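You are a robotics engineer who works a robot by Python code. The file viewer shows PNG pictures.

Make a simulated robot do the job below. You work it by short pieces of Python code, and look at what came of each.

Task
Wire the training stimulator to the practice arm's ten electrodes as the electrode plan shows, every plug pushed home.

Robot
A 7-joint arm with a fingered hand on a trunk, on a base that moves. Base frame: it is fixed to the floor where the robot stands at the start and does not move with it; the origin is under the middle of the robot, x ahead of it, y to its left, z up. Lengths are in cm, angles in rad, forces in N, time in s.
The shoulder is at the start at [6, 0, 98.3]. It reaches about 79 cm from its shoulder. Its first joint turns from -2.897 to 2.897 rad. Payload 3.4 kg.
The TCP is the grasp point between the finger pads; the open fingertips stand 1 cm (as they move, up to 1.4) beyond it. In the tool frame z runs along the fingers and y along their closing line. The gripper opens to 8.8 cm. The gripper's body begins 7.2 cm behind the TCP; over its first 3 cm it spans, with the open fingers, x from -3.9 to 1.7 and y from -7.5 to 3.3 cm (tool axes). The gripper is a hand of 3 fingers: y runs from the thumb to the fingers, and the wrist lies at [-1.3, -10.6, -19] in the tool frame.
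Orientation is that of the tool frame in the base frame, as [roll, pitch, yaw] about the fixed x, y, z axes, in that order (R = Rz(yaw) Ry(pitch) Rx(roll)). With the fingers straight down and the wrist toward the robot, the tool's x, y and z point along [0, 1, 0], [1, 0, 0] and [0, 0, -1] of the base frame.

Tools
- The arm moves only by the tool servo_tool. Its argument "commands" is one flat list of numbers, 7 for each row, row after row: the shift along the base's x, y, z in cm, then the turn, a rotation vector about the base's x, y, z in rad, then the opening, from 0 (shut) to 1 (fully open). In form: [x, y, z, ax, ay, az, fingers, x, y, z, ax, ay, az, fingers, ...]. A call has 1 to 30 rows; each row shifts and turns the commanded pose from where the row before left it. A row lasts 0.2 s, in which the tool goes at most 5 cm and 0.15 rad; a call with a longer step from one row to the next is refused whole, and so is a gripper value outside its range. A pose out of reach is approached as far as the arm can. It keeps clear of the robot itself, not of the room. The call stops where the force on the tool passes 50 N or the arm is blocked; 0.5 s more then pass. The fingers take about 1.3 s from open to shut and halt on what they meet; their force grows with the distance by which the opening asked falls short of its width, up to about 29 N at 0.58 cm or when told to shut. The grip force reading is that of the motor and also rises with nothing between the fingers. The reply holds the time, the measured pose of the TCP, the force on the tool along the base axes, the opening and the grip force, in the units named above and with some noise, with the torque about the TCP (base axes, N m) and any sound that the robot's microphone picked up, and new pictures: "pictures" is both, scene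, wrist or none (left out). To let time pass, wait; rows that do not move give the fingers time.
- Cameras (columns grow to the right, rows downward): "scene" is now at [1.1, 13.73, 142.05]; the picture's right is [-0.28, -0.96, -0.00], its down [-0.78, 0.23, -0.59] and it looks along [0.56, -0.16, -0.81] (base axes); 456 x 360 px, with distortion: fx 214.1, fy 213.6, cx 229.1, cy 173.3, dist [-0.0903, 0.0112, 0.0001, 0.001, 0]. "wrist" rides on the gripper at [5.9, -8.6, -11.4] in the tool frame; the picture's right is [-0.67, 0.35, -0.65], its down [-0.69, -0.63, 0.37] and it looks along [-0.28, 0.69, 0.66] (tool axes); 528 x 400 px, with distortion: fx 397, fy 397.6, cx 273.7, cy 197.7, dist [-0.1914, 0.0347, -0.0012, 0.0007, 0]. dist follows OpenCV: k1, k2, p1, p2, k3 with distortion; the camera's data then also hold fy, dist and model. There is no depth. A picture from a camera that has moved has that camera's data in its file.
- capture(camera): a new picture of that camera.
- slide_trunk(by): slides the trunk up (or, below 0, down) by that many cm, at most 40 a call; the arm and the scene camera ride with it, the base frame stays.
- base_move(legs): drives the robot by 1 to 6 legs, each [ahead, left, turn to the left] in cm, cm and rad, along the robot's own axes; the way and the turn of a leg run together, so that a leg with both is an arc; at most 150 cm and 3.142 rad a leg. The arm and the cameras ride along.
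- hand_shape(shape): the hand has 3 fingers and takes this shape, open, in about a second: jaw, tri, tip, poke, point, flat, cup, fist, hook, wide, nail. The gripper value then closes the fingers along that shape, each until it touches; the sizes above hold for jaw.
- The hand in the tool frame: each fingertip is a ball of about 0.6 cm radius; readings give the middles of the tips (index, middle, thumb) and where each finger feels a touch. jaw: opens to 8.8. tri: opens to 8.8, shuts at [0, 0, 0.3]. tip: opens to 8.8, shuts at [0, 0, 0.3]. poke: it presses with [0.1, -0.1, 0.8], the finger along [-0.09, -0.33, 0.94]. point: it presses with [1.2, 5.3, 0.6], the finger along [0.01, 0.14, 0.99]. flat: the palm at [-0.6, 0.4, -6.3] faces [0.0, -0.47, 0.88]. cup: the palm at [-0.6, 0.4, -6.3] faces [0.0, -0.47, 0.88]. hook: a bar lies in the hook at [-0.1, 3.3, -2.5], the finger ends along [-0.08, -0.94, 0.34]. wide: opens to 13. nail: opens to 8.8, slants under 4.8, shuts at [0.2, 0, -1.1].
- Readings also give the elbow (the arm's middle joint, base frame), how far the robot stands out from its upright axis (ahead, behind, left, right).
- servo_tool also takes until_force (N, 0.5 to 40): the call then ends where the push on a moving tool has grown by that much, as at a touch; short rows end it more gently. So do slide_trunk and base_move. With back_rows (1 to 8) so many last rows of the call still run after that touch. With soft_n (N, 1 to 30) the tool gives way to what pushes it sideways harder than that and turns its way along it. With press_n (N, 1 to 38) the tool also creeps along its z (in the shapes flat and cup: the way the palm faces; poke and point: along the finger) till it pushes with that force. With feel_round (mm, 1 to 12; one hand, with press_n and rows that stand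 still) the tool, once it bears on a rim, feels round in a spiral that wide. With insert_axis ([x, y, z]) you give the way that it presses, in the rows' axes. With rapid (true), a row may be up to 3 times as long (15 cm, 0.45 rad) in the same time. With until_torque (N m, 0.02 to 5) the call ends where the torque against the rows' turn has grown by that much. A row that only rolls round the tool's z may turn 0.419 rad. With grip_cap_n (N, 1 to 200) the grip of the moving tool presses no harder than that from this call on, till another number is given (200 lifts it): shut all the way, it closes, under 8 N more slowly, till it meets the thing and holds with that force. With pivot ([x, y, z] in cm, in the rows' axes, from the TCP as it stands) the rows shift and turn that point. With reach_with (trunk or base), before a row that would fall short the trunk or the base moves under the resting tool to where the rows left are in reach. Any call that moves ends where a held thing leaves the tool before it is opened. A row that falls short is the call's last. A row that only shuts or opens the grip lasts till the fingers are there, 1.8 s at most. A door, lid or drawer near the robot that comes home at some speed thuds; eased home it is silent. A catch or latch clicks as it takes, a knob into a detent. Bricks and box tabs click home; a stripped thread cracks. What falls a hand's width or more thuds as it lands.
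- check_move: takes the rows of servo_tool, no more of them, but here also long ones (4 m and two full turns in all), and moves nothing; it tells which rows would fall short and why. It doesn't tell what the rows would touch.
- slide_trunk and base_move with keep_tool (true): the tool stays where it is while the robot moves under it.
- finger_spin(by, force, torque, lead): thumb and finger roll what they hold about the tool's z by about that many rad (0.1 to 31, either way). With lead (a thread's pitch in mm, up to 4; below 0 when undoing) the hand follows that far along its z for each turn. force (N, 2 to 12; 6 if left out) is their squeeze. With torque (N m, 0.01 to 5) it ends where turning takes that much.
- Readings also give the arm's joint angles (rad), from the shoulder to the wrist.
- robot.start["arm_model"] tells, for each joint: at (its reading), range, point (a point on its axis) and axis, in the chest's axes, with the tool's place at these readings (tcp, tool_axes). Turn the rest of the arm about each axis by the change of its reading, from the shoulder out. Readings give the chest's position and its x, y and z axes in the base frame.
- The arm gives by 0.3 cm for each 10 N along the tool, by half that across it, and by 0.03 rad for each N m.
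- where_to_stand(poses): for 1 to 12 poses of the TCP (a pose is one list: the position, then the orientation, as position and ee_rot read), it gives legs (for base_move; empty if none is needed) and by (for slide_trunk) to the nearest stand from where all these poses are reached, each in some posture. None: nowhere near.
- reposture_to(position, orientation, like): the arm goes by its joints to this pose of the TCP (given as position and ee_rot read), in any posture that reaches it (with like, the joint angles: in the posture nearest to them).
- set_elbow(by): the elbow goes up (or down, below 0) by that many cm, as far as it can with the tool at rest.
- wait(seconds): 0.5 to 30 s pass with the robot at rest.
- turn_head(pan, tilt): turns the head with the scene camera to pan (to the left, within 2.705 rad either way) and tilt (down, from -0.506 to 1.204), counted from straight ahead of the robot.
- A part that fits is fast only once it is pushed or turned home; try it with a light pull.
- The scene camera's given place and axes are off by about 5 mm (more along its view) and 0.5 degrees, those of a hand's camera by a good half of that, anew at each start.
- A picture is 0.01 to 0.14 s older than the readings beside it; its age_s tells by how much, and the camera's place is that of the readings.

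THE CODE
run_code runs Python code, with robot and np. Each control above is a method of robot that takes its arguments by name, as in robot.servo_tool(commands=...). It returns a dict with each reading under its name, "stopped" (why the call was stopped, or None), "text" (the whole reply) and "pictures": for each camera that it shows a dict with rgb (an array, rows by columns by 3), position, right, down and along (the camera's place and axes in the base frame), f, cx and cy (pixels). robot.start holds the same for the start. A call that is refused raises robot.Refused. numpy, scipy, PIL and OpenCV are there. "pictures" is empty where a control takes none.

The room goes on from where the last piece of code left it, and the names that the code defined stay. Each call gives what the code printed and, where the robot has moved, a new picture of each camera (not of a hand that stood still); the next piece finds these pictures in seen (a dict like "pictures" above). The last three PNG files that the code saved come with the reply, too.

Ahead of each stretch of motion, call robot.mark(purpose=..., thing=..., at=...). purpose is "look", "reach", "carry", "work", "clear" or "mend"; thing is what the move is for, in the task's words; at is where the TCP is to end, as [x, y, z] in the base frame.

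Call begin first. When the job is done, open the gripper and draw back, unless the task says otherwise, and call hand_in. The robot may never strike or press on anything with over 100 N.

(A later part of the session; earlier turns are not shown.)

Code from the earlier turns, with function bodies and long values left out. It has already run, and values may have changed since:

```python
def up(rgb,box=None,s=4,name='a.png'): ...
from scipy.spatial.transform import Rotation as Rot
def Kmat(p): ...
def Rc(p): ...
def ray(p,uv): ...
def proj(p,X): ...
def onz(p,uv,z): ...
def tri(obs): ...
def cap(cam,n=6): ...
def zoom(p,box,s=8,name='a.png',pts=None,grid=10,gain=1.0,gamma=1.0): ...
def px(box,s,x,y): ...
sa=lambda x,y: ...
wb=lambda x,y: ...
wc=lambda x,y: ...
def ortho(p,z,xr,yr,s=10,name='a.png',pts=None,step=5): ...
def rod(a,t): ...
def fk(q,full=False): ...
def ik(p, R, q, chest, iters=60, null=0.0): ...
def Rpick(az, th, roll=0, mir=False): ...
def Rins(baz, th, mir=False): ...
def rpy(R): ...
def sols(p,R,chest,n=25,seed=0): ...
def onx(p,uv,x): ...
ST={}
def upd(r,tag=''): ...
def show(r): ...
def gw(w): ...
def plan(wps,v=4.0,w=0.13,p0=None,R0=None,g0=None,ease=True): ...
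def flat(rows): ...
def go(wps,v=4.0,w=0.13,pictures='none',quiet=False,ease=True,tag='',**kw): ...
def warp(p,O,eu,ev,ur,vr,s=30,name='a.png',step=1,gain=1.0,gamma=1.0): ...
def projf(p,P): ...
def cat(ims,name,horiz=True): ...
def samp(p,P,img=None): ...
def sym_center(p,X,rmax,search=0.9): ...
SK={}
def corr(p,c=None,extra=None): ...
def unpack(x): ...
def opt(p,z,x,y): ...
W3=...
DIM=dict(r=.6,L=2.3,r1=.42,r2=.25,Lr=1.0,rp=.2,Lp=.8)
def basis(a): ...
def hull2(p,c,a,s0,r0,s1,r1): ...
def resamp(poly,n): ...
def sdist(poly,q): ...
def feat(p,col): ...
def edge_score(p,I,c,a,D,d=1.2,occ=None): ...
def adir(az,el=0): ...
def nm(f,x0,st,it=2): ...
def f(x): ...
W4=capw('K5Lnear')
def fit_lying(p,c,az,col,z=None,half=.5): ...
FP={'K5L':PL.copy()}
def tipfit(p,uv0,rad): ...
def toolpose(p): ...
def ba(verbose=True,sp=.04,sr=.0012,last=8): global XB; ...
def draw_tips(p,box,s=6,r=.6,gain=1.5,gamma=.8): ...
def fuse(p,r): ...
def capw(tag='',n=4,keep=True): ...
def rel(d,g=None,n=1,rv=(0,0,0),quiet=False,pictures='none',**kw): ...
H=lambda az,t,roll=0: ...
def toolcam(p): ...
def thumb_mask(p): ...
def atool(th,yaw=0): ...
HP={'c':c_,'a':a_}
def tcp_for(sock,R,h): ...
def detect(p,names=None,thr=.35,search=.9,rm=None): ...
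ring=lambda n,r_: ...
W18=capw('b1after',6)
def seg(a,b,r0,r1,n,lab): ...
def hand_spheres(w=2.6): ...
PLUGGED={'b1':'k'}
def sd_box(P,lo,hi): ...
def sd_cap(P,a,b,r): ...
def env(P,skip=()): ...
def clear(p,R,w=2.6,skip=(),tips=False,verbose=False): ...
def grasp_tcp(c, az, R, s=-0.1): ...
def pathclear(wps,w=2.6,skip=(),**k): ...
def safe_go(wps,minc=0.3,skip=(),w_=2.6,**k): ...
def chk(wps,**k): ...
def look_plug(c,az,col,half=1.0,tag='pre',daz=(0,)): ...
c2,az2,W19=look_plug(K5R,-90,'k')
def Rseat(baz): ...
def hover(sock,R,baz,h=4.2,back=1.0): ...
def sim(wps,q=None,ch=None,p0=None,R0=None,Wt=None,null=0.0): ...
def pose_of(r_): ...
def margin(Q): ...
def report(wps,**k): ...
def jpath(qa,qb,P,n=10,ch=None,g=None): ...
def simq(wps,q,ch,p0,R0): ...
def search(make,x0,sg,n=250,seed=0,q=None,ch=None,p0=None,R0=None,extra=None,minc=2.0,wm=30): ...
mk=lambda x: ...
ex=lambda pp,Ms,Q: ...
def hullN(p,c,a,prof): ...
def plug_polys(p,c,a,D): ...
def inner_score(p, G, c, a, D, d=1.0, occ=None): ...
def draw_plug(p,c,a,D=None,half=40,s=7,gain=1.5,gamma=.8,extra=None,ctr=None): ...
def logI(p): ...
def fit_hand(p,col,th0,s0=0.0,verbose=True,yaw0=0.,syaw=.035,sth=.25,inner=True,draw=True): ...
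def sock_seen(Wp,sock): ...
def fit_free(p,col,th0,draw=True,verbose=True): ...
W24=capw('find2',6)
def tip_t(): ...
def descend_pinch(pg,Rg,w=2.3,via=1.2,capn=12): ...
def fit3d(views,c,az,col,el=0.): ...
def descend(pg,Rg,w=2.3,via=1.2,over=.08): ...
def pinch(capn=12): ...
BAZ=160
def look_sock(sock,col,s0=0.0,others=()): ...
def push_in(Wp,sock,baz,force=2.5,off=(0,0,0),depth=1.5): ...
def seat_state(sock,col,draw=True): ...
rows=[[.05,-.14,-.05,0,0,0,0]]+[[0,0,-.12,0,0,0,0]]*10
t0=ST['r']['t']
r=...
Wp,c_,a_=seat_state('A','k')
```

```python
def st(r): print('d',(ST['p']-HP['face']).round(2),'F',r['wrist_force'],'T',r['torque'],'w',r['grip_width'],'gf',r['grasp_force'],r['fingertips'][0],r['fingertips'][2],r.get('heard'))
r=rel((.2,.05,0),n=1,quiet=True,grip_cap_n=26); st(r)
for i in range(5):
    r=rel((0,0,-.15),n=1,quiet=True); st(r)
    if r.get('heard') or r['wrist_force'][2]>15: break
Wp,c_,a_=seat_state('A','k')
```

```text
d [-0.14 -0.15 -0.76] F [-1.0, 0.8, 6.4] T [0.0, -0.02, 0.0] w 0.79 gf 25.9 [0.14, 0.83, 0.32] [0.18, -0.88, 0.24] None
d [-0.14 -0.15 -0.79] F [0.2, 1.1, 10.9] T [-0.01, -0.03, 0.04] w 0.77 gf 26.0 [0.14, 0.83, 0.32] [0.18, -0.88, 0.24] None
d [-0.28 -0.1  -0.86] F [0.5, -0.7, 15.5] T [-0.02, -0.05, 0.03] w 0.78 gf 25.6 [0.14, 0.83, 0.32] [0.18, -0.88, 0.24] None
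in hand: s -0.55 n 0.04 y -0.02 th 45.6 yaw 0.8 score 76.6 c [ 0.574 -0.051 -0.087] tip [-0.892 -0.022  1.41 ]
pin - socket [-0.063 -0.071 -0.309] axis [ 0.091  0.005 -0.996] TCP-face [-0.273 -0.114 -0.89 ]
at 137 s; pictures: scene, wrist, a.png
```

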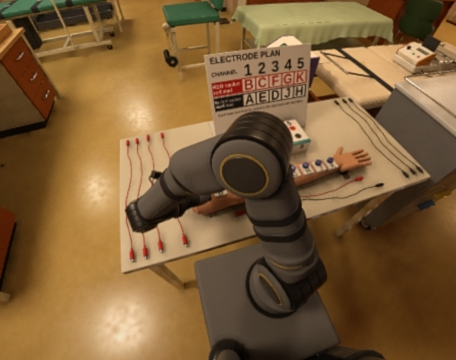

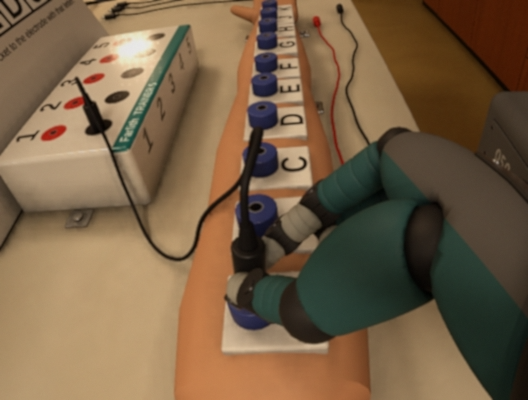

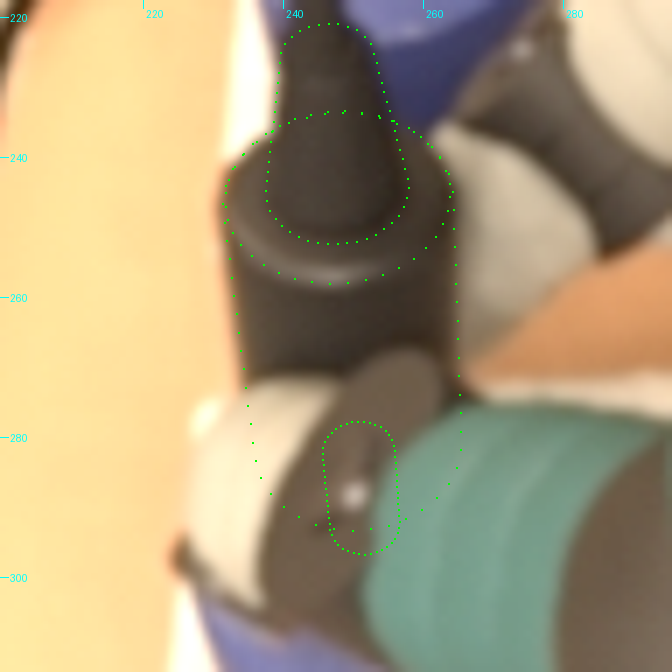

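```python
r=rel((.12,.05,.32),n=1,quiet=True); st(r)
r=rel((.15,.03,0),n=1,quiet=True); st(r)
Wp,c_,a_=seat_state('A','k')
o,im=detect(corr(Wp),['B','C','D'],search=.3,thr=.3)
for n in o: print(n,onz(corr(Wp),o[n],SK[n][2])-SK[n])
zoom(corr(Wp),(200,190,340,370),5,'b.png',gain=1.3,pts=projf(corr(Wp),np.r_[ring('A',1.1),ring('A',1.1)-[0,0,1.35],ring('B',.28),[SK['A']]]))
```

```text
d [-0.06 -0.13 -0.73] F [-1.1, 0.0, 8.2] T [-0.03, -0.01, -0.01] w 0.76 gf 26.4 [0.14, 0.83, 0.32] [0.17, -0.9, 0.17] None
d [-0.02 -0.02 -0.74] F [0.2, 0.5, 9.5] T [0.0, 0.05, -0.03] w 0.75 gf 26.4 [0.13, 0.95, 0.29] [0.08, -0.92, 0.18] None
in hand: s -0.42 n 0.02 y -0.01 th 42.5 yaw 4.5 score 77.3 c [ 0.427 -0.032 -0.034] tip [-1.112  0.134  1.378]
pin - socket [ 0.044 -0.019 -0.241] axis [ 0.015 -0.038 -0.999] TCP-face [ 0.048  0.023 -0.667]
B [0.023 0.061 0.   ]
C [0.019 0.054 0.   ]
D [0.016 0.03  0.   ]
at 139 s; pictures: scene, wrist, a.png, b.png
```

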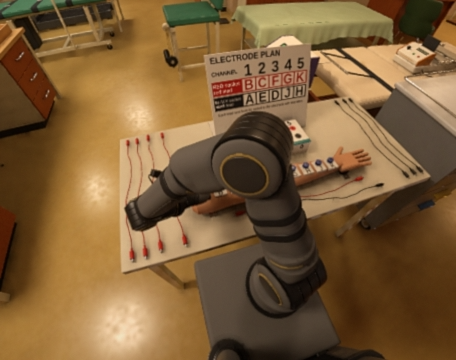

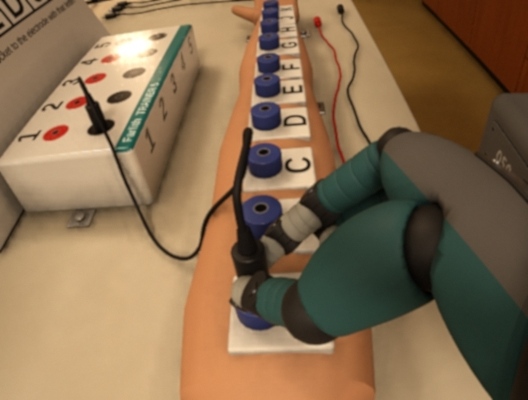

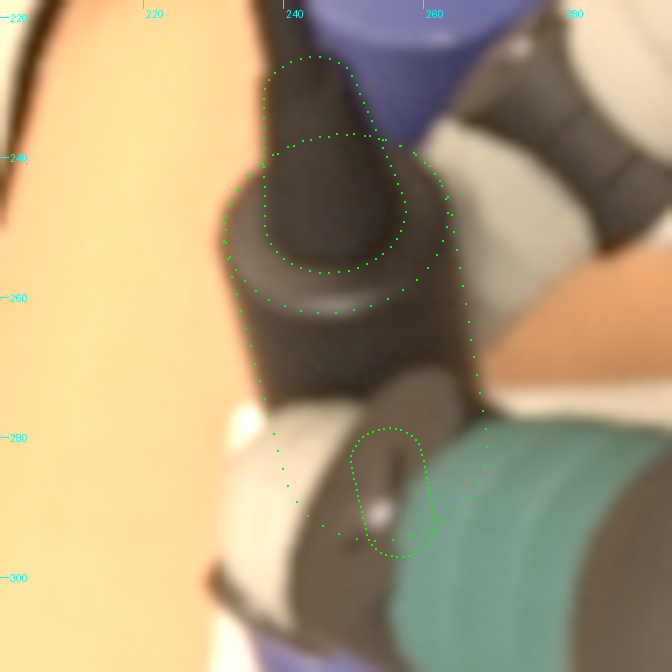

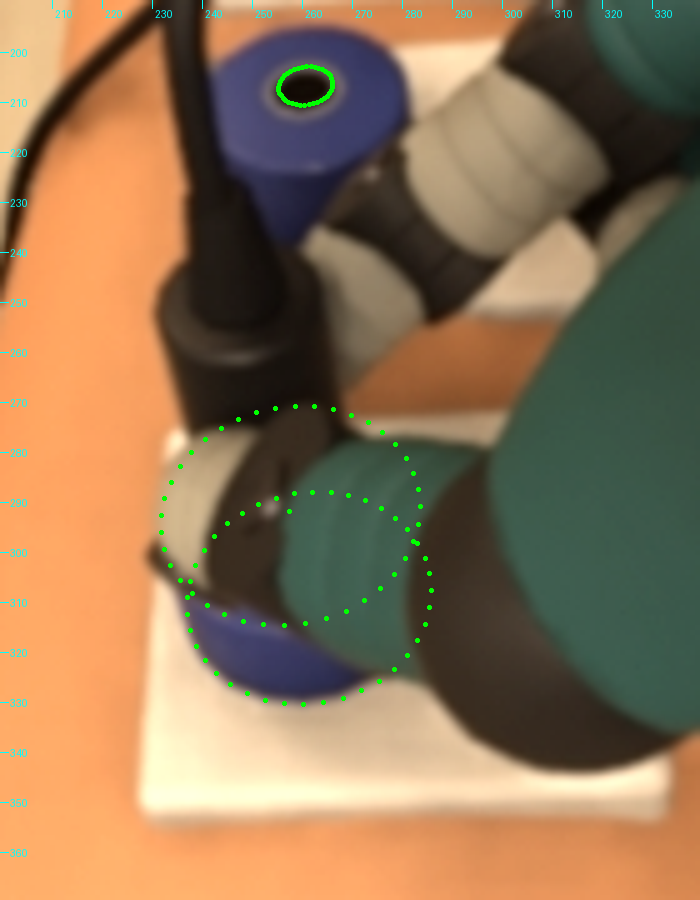

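```python
for i in range(3):
    r=rel((.06,0,-.15),n=1,quiet=True); st(r)
    if r.get('heard') or r['wrist_force'][2]>17: break
Wp,c_,a_=seat_state('A','k')
```

```text
d [-0.04  0.06 -0.86] F [-1.0, 0.3, 7.2] T [0.0, 0.0, 0.0] w 0.75 gf 25.6 [0.13, 0.95, 0.29] [-0.11, -0.78, 0.22] None
d [ 0.14 -0.07 -1.01] F [-2.4, 1.3, 7.8] T [0.02, -0.02, 0.01] w 0.76 gf 25.7 [0.13, 0.91, 0.32] [-0.21, -0.91, 0.25] snap
in hand: s -0.50 n 0.02 y -0.01 th 40.4 yaw 6.5 score 88.2 c [ 0.349 -0.069 -0.023] tip [-1.236  0.167  1.326]
pin - socket [ 0.047 -0.052 -0.598] axis [-0.032 -0.056 -0.998] TCP-face [ 0.176 -0.026 -0.963]
at 140 s; pictures: scene, wrist, a.png
```

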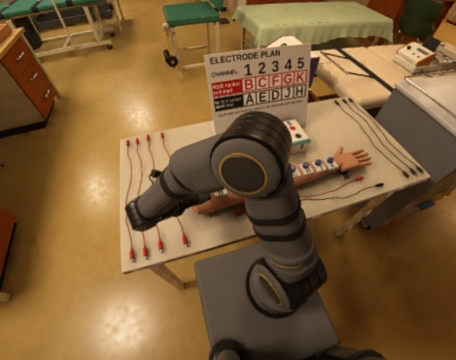

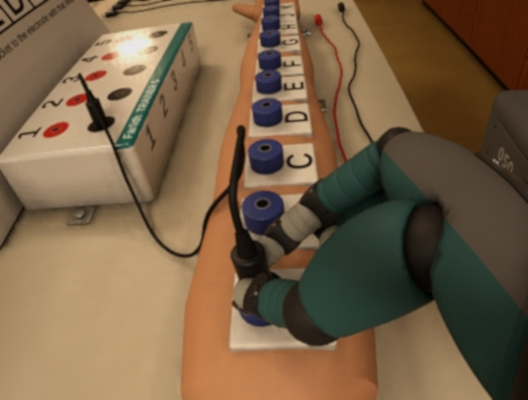

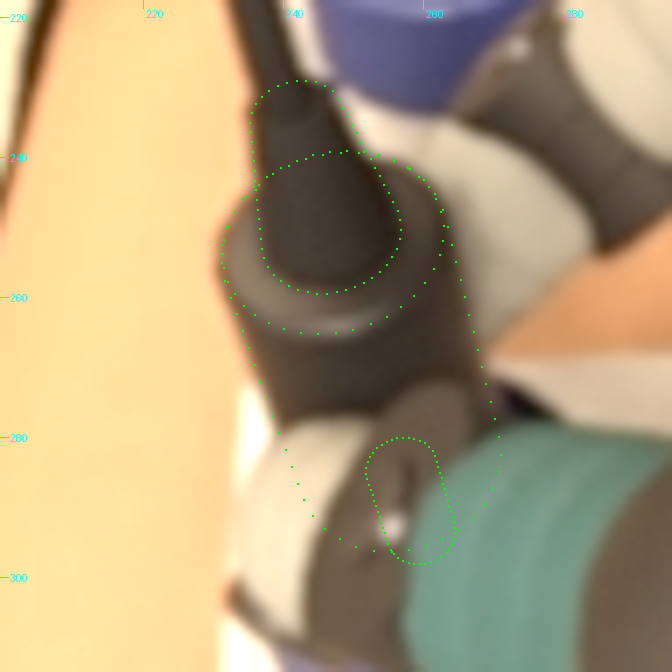

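```python
print(r.get('touch'))
for i in range(2):
    r=rel((-.06,0,-.15),n=1,quiet=True); st(r); print(r.get('touch'))
    if r['wrist_force'][2]>13: break
Wp,c_,a_=seat_state('A','k')
```

```text
[[0.16, 0.8, 0.28], None, [-0.1, -0.5, 0.2]]
d [ 0.05  0.   -1.  ] F [-1.8, 1.7, 8.4] T [0.0, -0.01, 0.05] w 0.78 gf 26.1 [0.13, 0.91, 0.32] [-0.21, -0.91, 0.25] None
[[0.04, 0.68, 0.32], None, [-0.13, -0.65, 0.23]]
d [ 0.03  0.01 -1.21] F [-1.6, 2.6, 14.3] T [-0.01, 0.0, 0.0] w 0.81 gf 26.1 [0.13, 0.91, 0.32] [-0.02, -0.88, 0.22] None
[[0.07, 0.69, 0.28], None, [0.02, -0.55, 0.17]]
in hand: s -0.50 n 0.03 y -0.02 th 43.6 yaw 6.4 score 81.5 c [ 0.438 -0.062 -0.047] tip [-1.069  0.173  1.389]
pin - socket [ 0.051 -0.116 -0.73 ] axis [ 0.023 -0.076 -0.997] TCP-face [ 0.031 -0.025 -1.18 ]
at 141 s; pictures: scene, wrist, a.png
```

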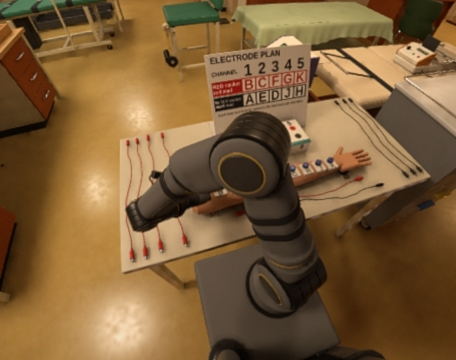

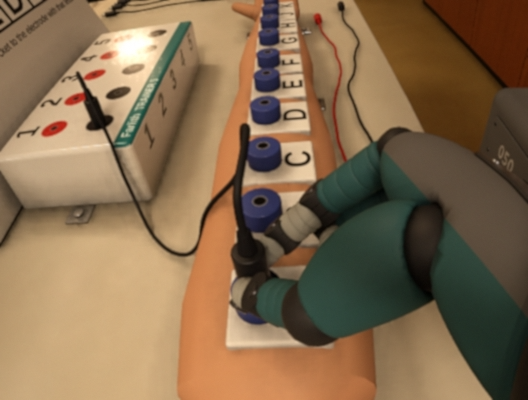

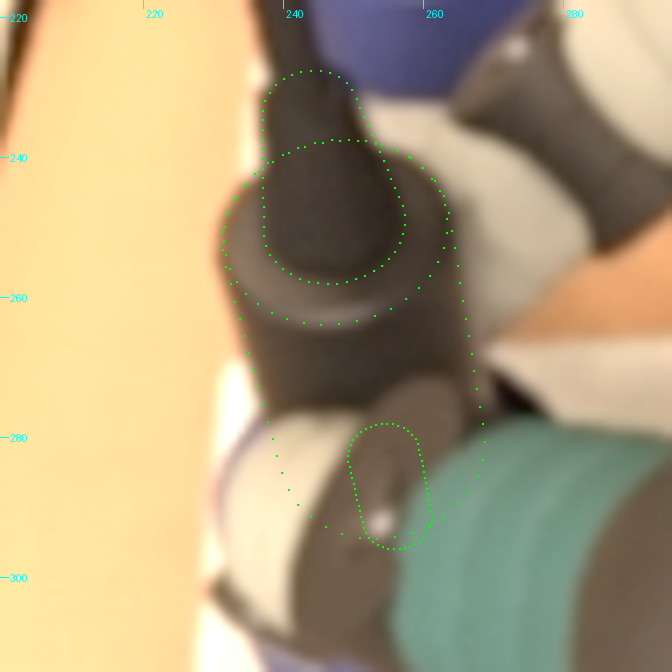

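```python
def seat_depth(Wp,sock,col,draw=True,mask=True):
    q=corr(Wp); I=feat(Wp,col); G=logI(Wp); occ=thumb_mask(Wp) if (mask and Wp['rgb'].shape[1]==528) else None; a=np.array([0,0,-1.])
    f=lambda g:-(edge_score(q,I,SK[sock]+[0,0,DIM['L']/2+g],a,DIM,occ=occ)+inner_score(q,G,SK[sock]+[0,0,DIM['L']/2+g],a,DIM))
    gs=np.arange(-.3,1.0,.02); v=np.array([f(g) for g in gs]); g=gs[v.argmin()]; print(sock,'gap %.2f score %.1f'%(g,-v.min()))
    c=SK[sock]+[0,0,DIM['L']/2]; uv=projf(q,c)[0]; hf=int(np.clip(800/np.linalg.norm(c-q['position']),16,55))
    return g,(cat([draw_plug(q,c,a,half=hf,s=240/hf,gain=1.7,gamma=.7),zoom(q,[int(uv[0]-hf),int(uv[1]-hf),int(uv[0]+hf),int(uv[1]+hf)],240/hf,None,gain=1.7,gamma=.7,grid=0)],None) if draw else None)
seat_depth(Wp,'A','k',False)
def pull_test(fmax=2.5):
    # up until the load has turned into a light pull
    F=ST['r']['wrist_force'][2]; d=(F+fmax)/28
    r=rel((0,0,d),n=2,quiet=True); st(r)
    for i in range(3):
        if r['wrist_force'][2]<-1.8: break
        r=rel((0,0,.12),n=1,quiet=True); st(r)
    return r
r=pull_test()
Wp=capw('pull',keep=False); seat_depth(Wp,'A','k',False)
robot.mark(purpose='clear',thing='black lead plug in electrode A',at=list(ST['p']+[-4,2,4]))
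def release(back=3.0,upz=2.0,side=0.0):
    zt=ST['R'][:,2]; yt=ST['R'][:,1]; g=gw(2.6); b=-zt*back+[0,0,upz]-yt*side
    rows=[[0,0,-.12,0,0,0,0],[0,0,0,0,0,0,g],[*(-zt*1.2),0,0,0,g],[*((b+zt*1.2)*.55),0,0,0,g],[*((b+zt*1.2)*.45),0,0,0,g]]
    r=upd(robot.servo_tool(commands=flat(rows),pictures='none')); ST['g']=g; print('released',r['position'],r['wrist_force'],r.get('heard'),r['stopped']); return r
r=release(4,0.5)
Wp=capw('Aafter',6); g,im=seat_depth(Wp,'A','k'); im.save('a.png')
```

```text
A gap 0.00 score 76.3
d [ 0.03 -0.03 -1.04] F [-1.7, 2.1, -0.1] T [0.02, 0.0, -0.04] w 0.74 gf 26.6 [0.13, 0.91, 0.32] [-0.02, -0.91, 0.11] None
d [ 0.06 -0.03 -1.  ] F [-2.4, 2.6, -3.2] T [0.04, 0.03, 0.0] w 0.73 gf 26.3 [0.13, 0.91, 0.32] [-0.17, -0.9, 0.07] None
A gap -0.02 score 48.0
released [42.26, 20.22, 89.97] [-0.5, -0.1, 0.5] None None
A gap -0.04 score 49.8
at 145 s; pictures: scene, wrist, a.png
```

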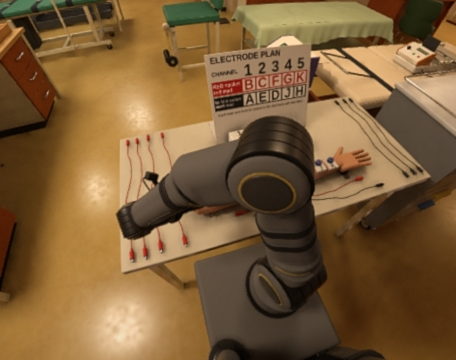

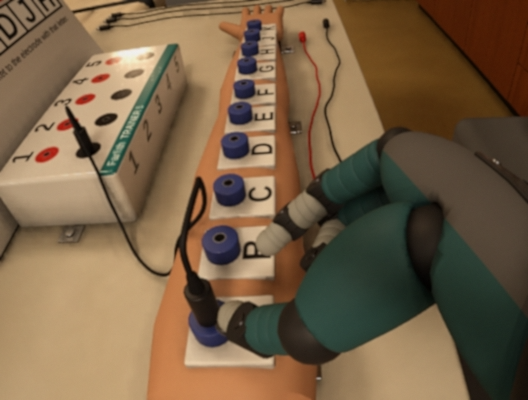

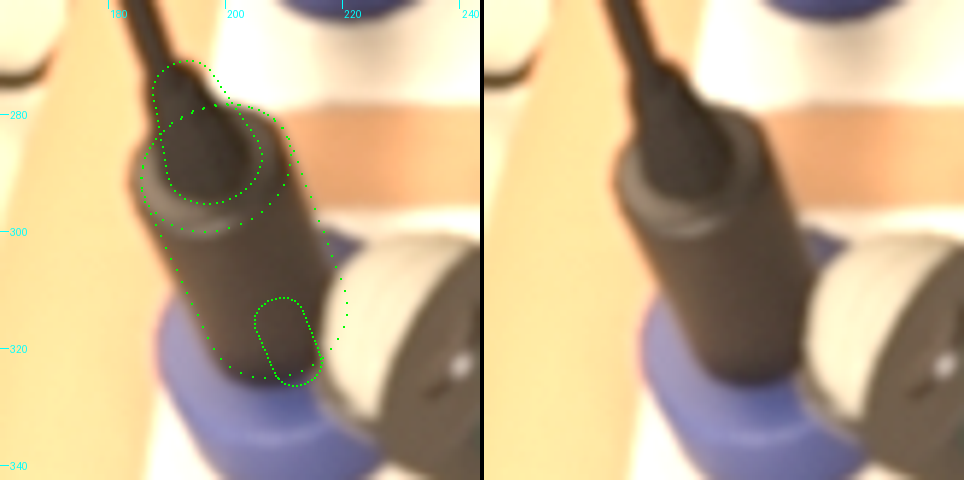

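```python
WA=Wp
WA['obs'],im=detect(corr(WA),['B','C','D'],search=.3,thr=.2); ba(verbose=False,sp=.06,sr=.0015)
items=[(W18,SK['b1']+[0,0,1.175],np.array([0,0,-1.]),True),(WA,SK['A']+[0,0,1.175],np.array([0,0,-1.]),True),(W3,FP['K5L'],adir(1.58),False),(W4,FP['K5L'],adir(1.58),False),(W19,np.array([53.642,-28.42,76.53]),adir(np.radians(-88.7)),False),(W24,np.array([54.321,18.979,76.945]),adir(np.radians(-28),np.radians(-5.7)),False)]
pre=[(corr(v),feat(v,'k'),logI(v),thumb_mask(v),c,a,inn) for v,c,a,inn in items]
keys=['r','L','r1','r2','Lr','fil']; offs=[np.zeros(2) for _ in pre]
def sc(i,o,D):
    q,I,G,occ,c,a,inn=pre[i]; c=c+q['right']*o[0]+q['down']*o[1]
    return edge_score(q,I,c,a,D,occ=occ)+(inner_score(q,G,c,a,D) if inn else 0)
D=dict(DIM)
for it in range(3):
    for i in range(len(pre)): offs[i],_=nm(lambda o:-sc(i,o,D),offs[i],[.04,.04],1)
    x,fv=nm(lambda x:-sum(sc(i,offs[i],dict(D,**dict(zip(keys,x))))/np.linalg.norm(projf(pre[i][0],pre[i][4])-projf(pre[i][0],pre[i][4]+pre[i][0]['right']*x[0])) for i in range(len(pre))),[D[k] for k in keys],[.02,.05,.02,.02,.05,.03],1)
    D.update(zip(keys,x)); print(x,fv)
print(np.array(offs))
cat([draw_plug(pre[i][0],pre[i][4]+pre[i][0]['right']*offs[i][0]+pre[i][0]['down']*offs[i][1],pre[i][5],D,half=40,s=6,gain=1.8,gamma=.7) for i in (1,3,4)],'a.png')
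```

```text
code72:13: RuntimeWarning: divide by zero encountered in scalar divide
  x,fv=nm(lambda x:-sum(sc(i,offs[i],dict(D,**dict(zip(keys,x))))/np.linalg.norm(projf(pre[i][0],pre[i][4])-projf(pre[i][0],pre[i][4]+pre[i][0]['right']*x[0])) for i in range(len(pre))),[D[k] for k in keys],[.02,.05,.02,.02,.05,.03],1)
scipy/optimize/_optimize.py:869: RuntimeWarning: invalid value encountered in subtract
  np.max(np.abs(fsim[0] - fsim[1:])) <= fatol):
[ 0.     1.824  0.053 -0.319  3.493 -0.653] -inf
[ 0.     1.824  0.053 -0.319  3.493 -0.653] -inf
[ 0.     1.824  0.053 -0.319  3.493 -0.653] -inf
[[ 0.029 -0.118]
 [-0.063 -0.082]
 [ 0.091  0.085]
 [ 0.045  0.137]
 [-0.252 -0.054]
 [ 0.066 -0.092]]
at 145 s; pictures: a.png
```

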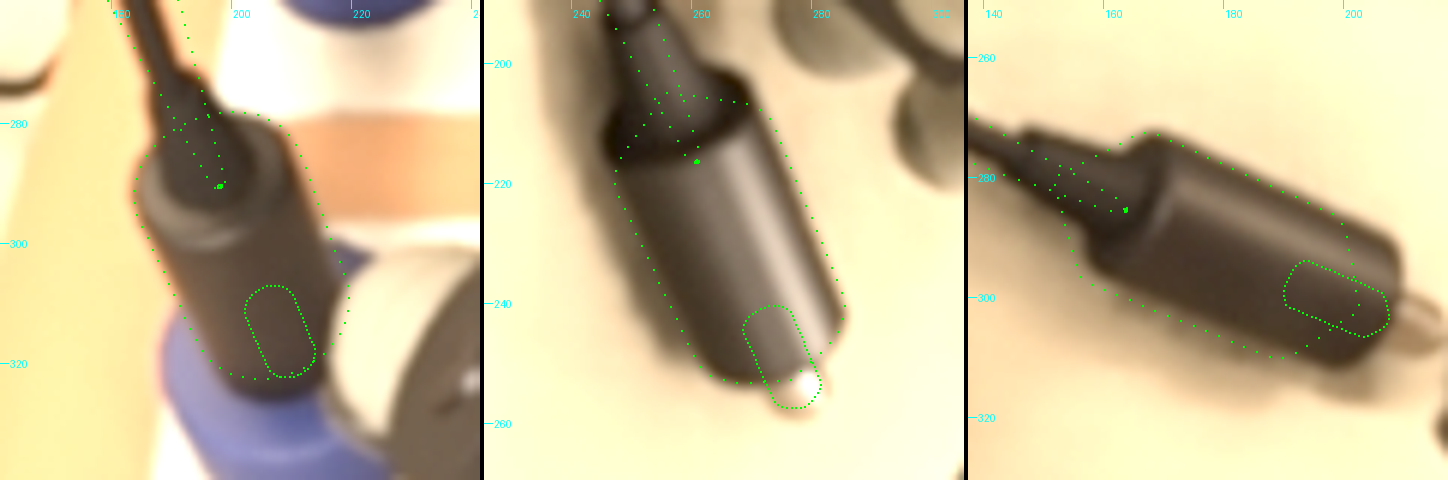

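```python
D=dict(DIM); offs=[np.zeros(2) for _ in pre]
for it in range(3):
    for i in range(len(pre)): offs[i],_=nm(lambda o:-sc(i,o,D),offs[i],[.04,.04],1)
    x,fv=nm(lambda x:-sum(sc(i,offs[i],dict(D,**dict(zip(keys,x)))) for i in range(len(pre)))+(((x-np.array([DIM[k] for k in keys]))/.05)**2).sum(),[D[k] for k in keys],[.02,.05,.02,.02,.05,.03],1)
    D.update(zip(keys,x)); print(x,fv)
print(np.array(offs).T)
cat([draw_plug(pre[i][0],pre[i][4]+pre[i][0]['right']*offs[i][0]+pre[i][0]['down']*offs[i][1],pre[i][5],D,half=40,s=6,gain=1.8,gamma=.7) for i in (1,3,4)],'a.png')
```

```text
[0.607 2.38  0.365 0.212 1.048 0.035] -437.2551039353582
[0.608 2.395 0.36  0.214 1.043 0.038] -439.8781063801615
[0.608 2.397 0.355 0.218 1.041 0.039] -440.2381711788748
[[ 0.032 -0.047  0.05  -0.007  0.033  0.001]
 [-0.043  0.029 -0.013  0.016 -0.004  0.003]]
at 145 s; pictures: a.png
```

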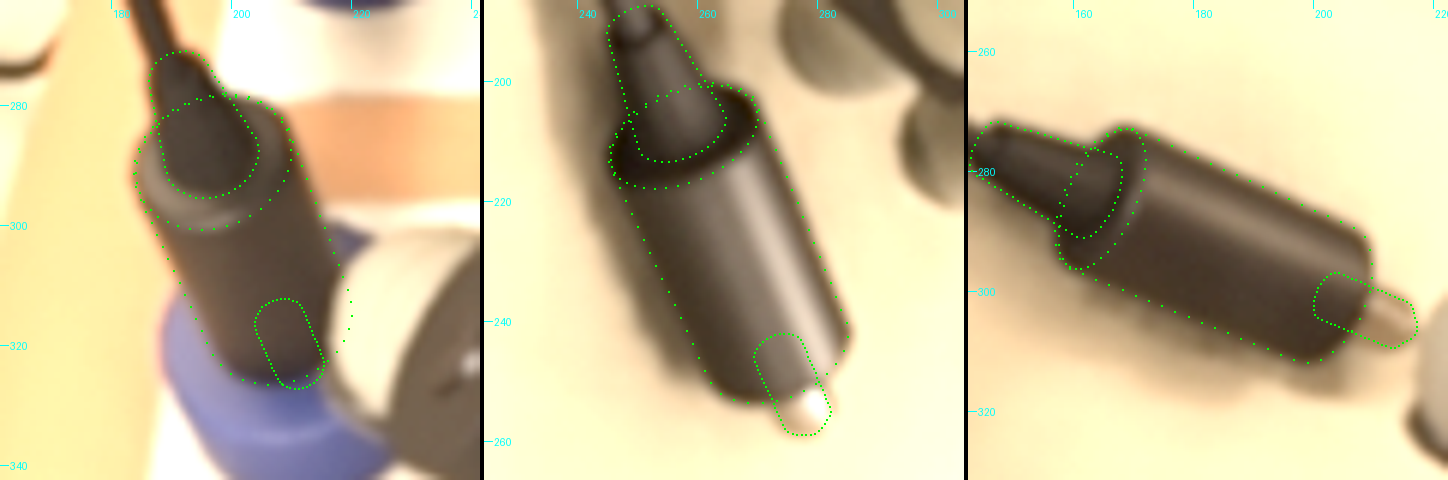

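```python
DIM.update(r=.605,L=2.39,r1=.355,r2=.22,Lr=.98,fil=.05,Lp=.9); ZP=76.57; PLUGGED['A']='k'
def grasp_tcp(c,az,R,s=-.25):
    a=adir(np.radians(az)); return np.array([c[0],c[1],76.70])+a*s-R@np.array([.05,-.05,.33])
q=corr(W24); LP={}
for n,uv in zip(('R4n','R3n','R2n','R1n'),((199,94),(260,129),(292,142),(315,157))):
    c,az,fv=fit_lying(q,onz(q,uv,ZP),np.pi,'r'); LP[n]=(c,np.degrees(az)); print(n,c,np.degrees(az),fv)
TH=32
c,az=LP['R4n']; Rg=H(az,TH); pg=grasp_tcp(c,az,Rg); print(clear(pg,Rg,2.3,verbose=True)); ppre=pg+[0,0,5]
def jcheck(qa,qb,ch=None,n=12,pr=False):
    ch=ST['ch'] if ch is None else np.array(ch); out=[]
    for t in np.linspace(0,1,n+1):
        p_,R_=fk(qa+(qb-qa)*t); Rz=rod([0,0,1],ch[3]); p_=Rz@p_+ch[:3]; cl=clear(p_,Rz@R_,verbose=True)[0]; out.append((cl,p_.round(0)))
        if pr: print('   ',p_.round(0),cl)
    return min(out[1:-1],key=lambda o:o[0][0])
for q_ in sols(ppre,Rg,ST['ch'],14):
    if q_[1]>0: print(q_,(fk(q_,True)[2][3]+ST['ch'][:3]).round(0),jcheck(ST['q'],q_))
print(ST['q'])
```

```text
R4n [34.073 28.382 76.57 ] 183.1856816344862 -72.89301206994092
R3n [34.304 35.903 76.57 ] 181.78824110318095 -65.03687744620692
R2n [33.566 40.631 76.57 ] 182.1244077021729 -59.43661850583725
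R1n [33.707 44.632 76.57 ] 182.7872486712541 -58.11354756102469
[(1.6, 'table', 'idx'), (2.5, 'parm', 'idx'), (4.5, 'pads', 'idx')]
[-1.523  0.834 -0.889  1.732  0.285  1.653  1.786] [ 18.  29. 114.] ((1.4, 'plugs', 'thb'), array([41., 19., 89.]))
[-0.321  0.269  0.719  2.224 -0.925  1.534 -2.529]
at 145 s; pictures: none, as the robot has not moved
```

```python
qb,e=ik(ppre,Rg,[-1.2,.7,-.5,1.75,.1,1.7,1.9],ST['ch'],60,.1); print(qb,e)
jcheck(ST['q'],qb,pr=True)
p1=ST['p']+[-2.5,2,3]
wp=[(p1,ST['R'],None)]+jpath(sim([(p1,ST['R'],0)])[0][-1],qb,[p1,(37,27,92),ppre],n=14,g=gw(2.3)); wp[-1]=(ppre,Rg,gw(2.3))
report(wp+[(pg,Rg,None)]); print(pathclear(wp)); c_=chk(wp+[(pg,Rg,None)])
```

```text
[-1.305  0.696 -0.585  1.732  0.117  1.618  1.958] 4.517093661592103e-05
    [42. 20. 90.] (1.8, 'plugs', 'thb')
    [42. 19. 90.] (1.2, 'plugs', 'thb')
    [41. 18. 90.] (2.1, 'plugs', 'thb')
    [39. 17. 89.] (4.2, 'plugs', 'thb')
    [37. 17. 89.] (5.9, 'pads', 'mid')
    [35. 17. 89.] (5.3, 'parm', 'palm')
    [33. 18. 88.] (4.4, 'pads', 'palm')
    [32. 20. 87.] (3.7, 'pads', 'palm')
    [31. 21. 86.] (3.4, 'pads', 'palm')
    [31. 23. 84.] (3.7, 'pads', 'palm')
    [32. 25. 83.] (3.6, 'parm', 'idx')
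    [33. 27. 82.] (3.9, 'parm', 'idx')
    [34. 28. 82.] (4.8, 'parm', 'idx')
end [-1.03  0.75 -0.24  1.72 -0.01  1.5   2.11] err 0.000 margin [1.82 1.31 1.79 0.35 1.99 0.13 0.44] dq 0.08 elbow [ 26.  25. 115.] minel 115
[(3.6, 1, 'plugs', 'idx'), (4.5, 36, 'parm', 'idx'), (4.5, 37, 'parm', 'idx')]
43 every row is in reach
at 145 s; pictures: scene, wrist
```

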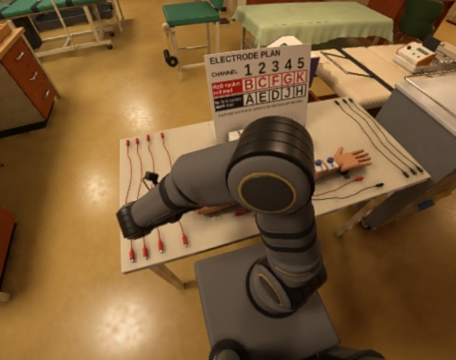

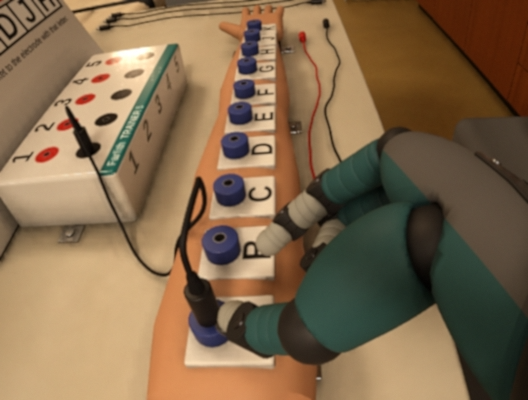

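```python
def go(wps,v=4.0,w=0.14,pictures='none',quiet=False,ease=True,tag='',**kw):
    rows,pp,rr=plan(wps,v,w,ease=ease); k=1.0
    while len(rows)>30 and k<1.65:
        k+=.03; rows,pp,rr=plan(wps,v*min(k,1.2),w*k,ease=ease)
    if np.linalg.norm(rows[:,3:6],axis=1).max()>.1495 or np.linalg.norm(rows[:,:3],axis=1).max()>4.99: kw['rapid']=True
    for part in np.array_split(rows,int(np.ceil(len(rows)/30))):
        r=upd(robot.servo_tool(commands=flat(part),pictures=pictures,**kw),tag); ST['g']=part[-1,6]
        if r['stopped']: break
    ep=ST['p']-pp[-1]; er=(Rot.from_matrix(ST['R'])*rr[-1].inv()).as_rotvec()
    if not quiet or r['stopped']: print('t',r['t'],'rows',len(rows),'stop',r['stopped'],'p',r['position'],'err',ep.round(2),er.round(3),'F',r['wrist_force'],'w',r['grip_width'],'gf',r['grasp_force'],'q',np.round(r['joint angles'],2),r.get('heard') or '')
    return r
robot.mark(purpose='reach',thing='red lead for channel 1, near plug',at=list(pg))
r=go(wp)
c2,az2,Wp=look_plug(c,az,'r',half=.6)
```

```text
t 151.8 rows 30 stop None p [34.42, 28.66, 82.02] err [-0.04  0.31  0.01] [ 0.001  0.001 -0.003] F [0.2, 0.1, -0.1] w 2.56 gf 0.0 q [-1.05  0.63 -0.26  1.72 -0.02  1.62  2.1 ] 
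plug [33.968 28.328 76.57 ] az 181.7 score 130.4
at 152 s; pictures: scene, wrist, a.png
```

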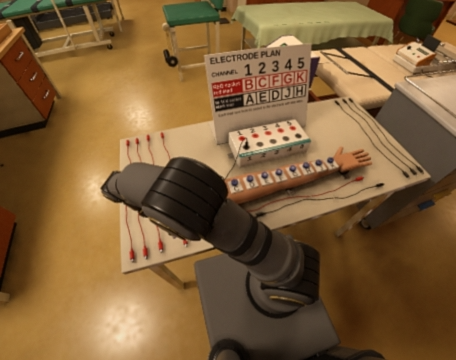

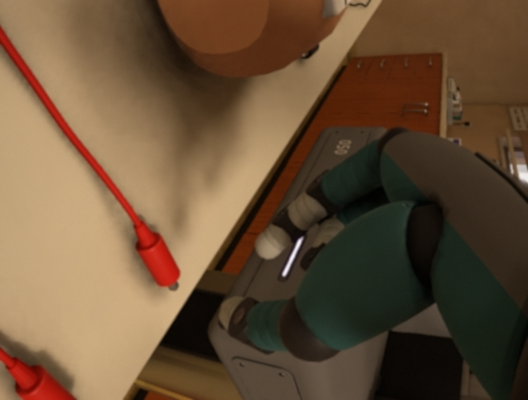

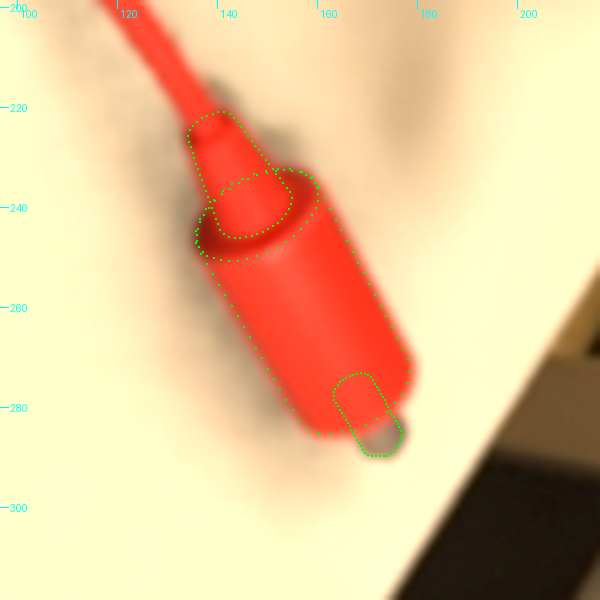

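```python
Rg=H(az2,TH); pg=grasp_tcp(c2,az2,Rg)
HP.update(c=np.array([.05,-.05,.33])+atool(np.radians(TH))*.25,a=atool(np.radians(TH)))
Ri=Rseat(-90); ph=hover('r1',Ri,-90,4.2,.5)
qg=sim([(pg,Rg,0)])[0][-1]; p1=pg+[-3.5,0,6]; ql=sim([(p1,Rg,0)],q=qg,p0=pg,R0=Rg)[0][-1]
qb,e=ik(ph,Ri,[.6,.9,.1,1.4,1.3,1.15,-1.0],ST['ch'],60,.1); print(qb,e)
P=[p1,(29,28,90),(40,27,99),(54,16,101),(62,4,97),ph]
wp=[(p1,Rg,0)]+jpath(ql,qb,P,n=16,g=0); wp[-1]=(ph,Ri,0)
Q=report(wp+[(tcp_for('r1',Ri,-.9),Ri,0)],q=qg,p0=pg,R0=Rg); print(pathclear(wp,p0=pg,R0=Rg)); print(clear(tcp_for('r1',Ri,-.9),Ri,2.6,skip=('r1',),verbose=True))
c_=chk([(pg,Rg,None)]+wp+[(tcp_for('r1',Ri,-.9),Ri,0)])
for p_,R_,g_ in wp[::3]: print(p_.round(0),(R_@HP['a']).round(2))
```

```text
[ 0.665  0.813  0.146  1.405  1.204  1.132 -0.892] 6.986876411681858e-06
end [ 0.38  0.93 -0.25  1.4   1.51  1.28 -1.04] err 0.000 margin [1.77 1.13 2.16 0.62 1.35 0.15 0.83] dq 0.10 elbow [ 35.  -1. 111.] minel 111
[(2.4, 27, 'plugs', 'thb'), (3.1, 26, 'plugs', 'thb'), (3.6, 1, 'table', 'idx')]
[(1.4, 'box', 'mid'), (1.6, 'plugs', 'thb'), (5.7, 'board', 'idx')]
30 every row is in reach
[31. 28. 83.] [-1.   -0.03  0.  ]
[31. 28. 94.] [-0.96 -0.11  0.25]
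[42. 26. 99.] [-0.96 -0.25  0.13]
[ 52.  18. 101.] [-0.94 -0.22 -0.27]
[59.  9. 99.] [-0.69 -0.02 -0.72]
[64.  1. 93.] [-0.18  0.05 -0.98]
at 152 s; pictures: scene, wrist
```

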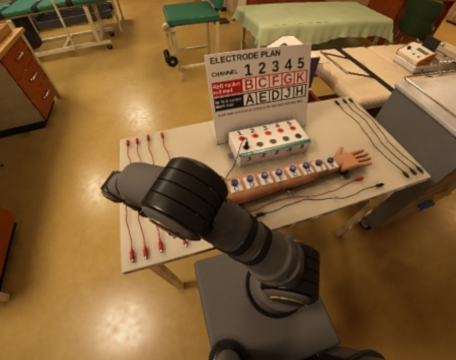

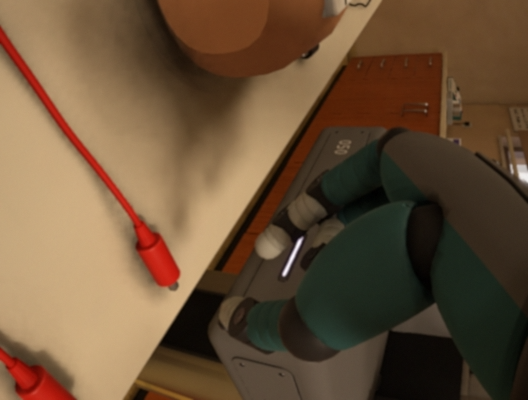

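```python
r=descend(pg,Rg); r=pinch(12)
Wg=capw('grip',keep=False); c_,a_,im=fit_hand(Wg,'r',np.radians(TH),s0=.25,inner=False); im.save('b.png')
ok=r.get('touch') and r['touch'][0] and r['touch'][2] and r['grip_width']>.6
if ok:
    P=[p1,(29,28,90),(40,27,99),(55,16,101),(64.5,3,97.5),ph]
    wp=[(p1,Rg,0)]+jpath(ql,qb,P,n=16,g=0); wp[-1]=(ph,Ri,0)
    robot.mark(purpose='carry',thing='red lead plug to red socket 1',at=list(tcp_for('r1',Ri,0)))
    r=go(wp); print(r['fingertips'])
    Wp=look_sock('r1','r',s0=.25)
```

```text
down err [ 0.038 -0.189  0.004] F [0.0, -0.1, 0.7] [[0.41, 1.96, 1.04], None, None] False
pinch w 0.53 gf 4.9 F [0.2, -2.0, 5.2] [[-0.03, 1.17, 0.54], [-0.69, -0.37, -3.98], [-0.06, -1.17, 0.34]] [[0.24, 1.17, 1.01], None, [0.0, -0.68, 0.27]]
in hand: s 0.03 n 0.10 y -0.01 th 30.4 yaw -0.6 score 90.4 c [-0.016 -0.015  0.542] tip [-1.822 -0.038  1.603]
at 155 s; pictures: scene, wrist, b.png
```

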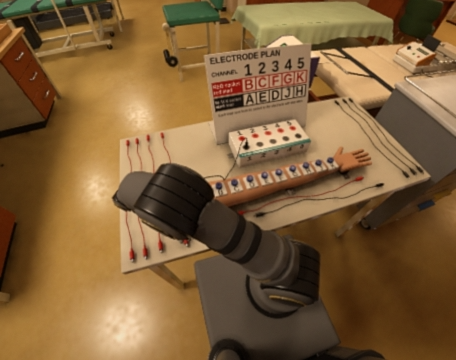

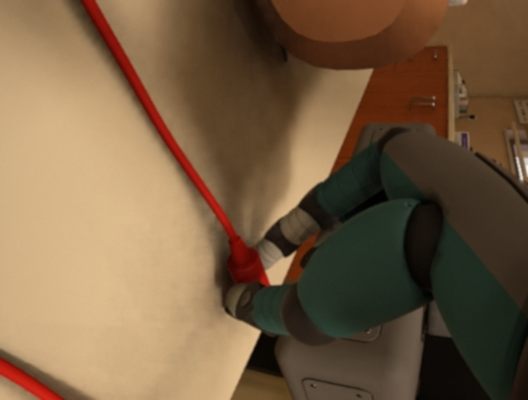

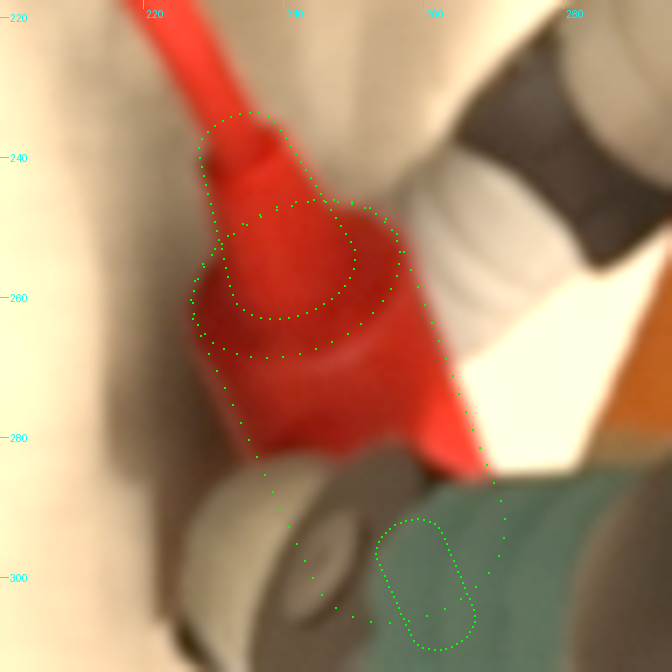

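```python
rows=[[0,0,.2,0,0,0,0],[0,0,0,0,0,0,0]]
r=upd(robot.servo_tool(commands=flat(rows),pictures='none')); print(r['position'],r['grip_width'],r['grasp_force'],r['wrist_force'],r['fingertips'],r.get('touch'))
Wg=capw('grip',keep=False); c_,a_,im=fit_hand(Wg,'r',np.radians(TH),s0=.1,inner=False); im.save('b.png')
```

```text
[34.4, 28.4, 77.06] 1.0 5.6 [1.1, -0.9, -0.4] [[0.08, 0.88, 0.33], [-0.7, -0.33, -4.71], [-0.02, -1.19, 0.29]] [[0.06, 0.51, 0.25], None, [-0.03, -0.73, 0.15]]
in hand: s 0.03 n 0.06 y -0.01 th 29.4 yaw -1.2 score 89.7 c [ 0.031 -0.165  0.378] tip [-1.794 -0.207  1.406]
at 156 s; pictures: scene, wrist, b.png
```

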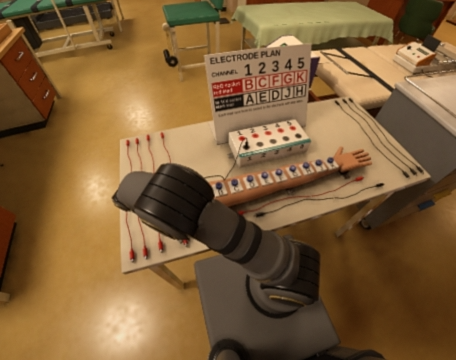

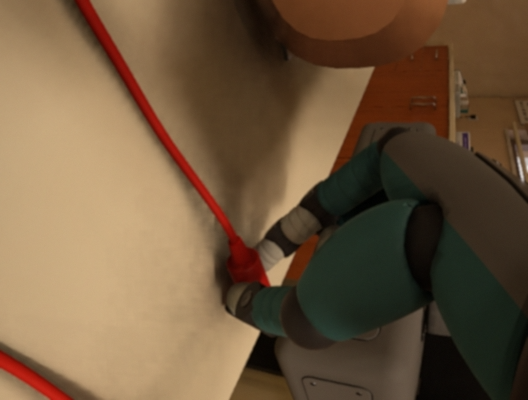

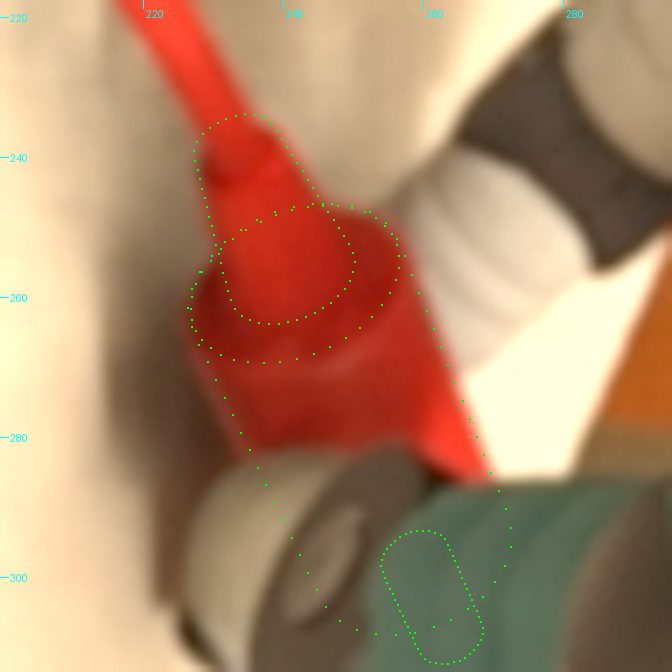

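```python
P=[p1,(29,28,90),(40,27,99),(55,16,101),(64.5,3,97.5),ph]
wp=[(p1,Rg,0)]+jpath(ql,qb,P,n=16,g=0); wp[-1]=(ph,Ri,0)
robot.mark(purpose='carry',thing='red lead plug to red socket 1',at=list(tcp_for('r1',Ri,0)))
r=go(wp); print(r['fingertips'])
Wp=look_sock('r1','r',s0=.05)
S8=cap('scene',8); ortho(corr(S8),ZP,(40,90),(-10,50),15,'b.png',step=5)
```

```text
t 162.9 rows 26 stop None p [65.62, -1.07, 89.52] err [-0.08 -0.1   0.33] [ 0.003  0.005 -0.004] F [-0.5, 0.3, -0.1] w 0.91 gf 5.3 q [ 0.42  0.82 -0.22  1.4   1.43  1.28 -0.92] 
[[0.01, 1.01, 0.39], [-0.73, -0.21, -4.87], [-0.02, -1.1, 0.19]]
in hand: s -0.05 n 0.12 y -0.04 th 31.1 yaw -0.8 score 121.8 c [ 0.103 -0.083  0.366] tip [-1.69  -0.114  1.448]
r1 [0.03 0.07 0.  ]
axis [-0.02  -0.013 -1.   ]
at 163 s; pictures: scene, wrist, a.png, b.png
```

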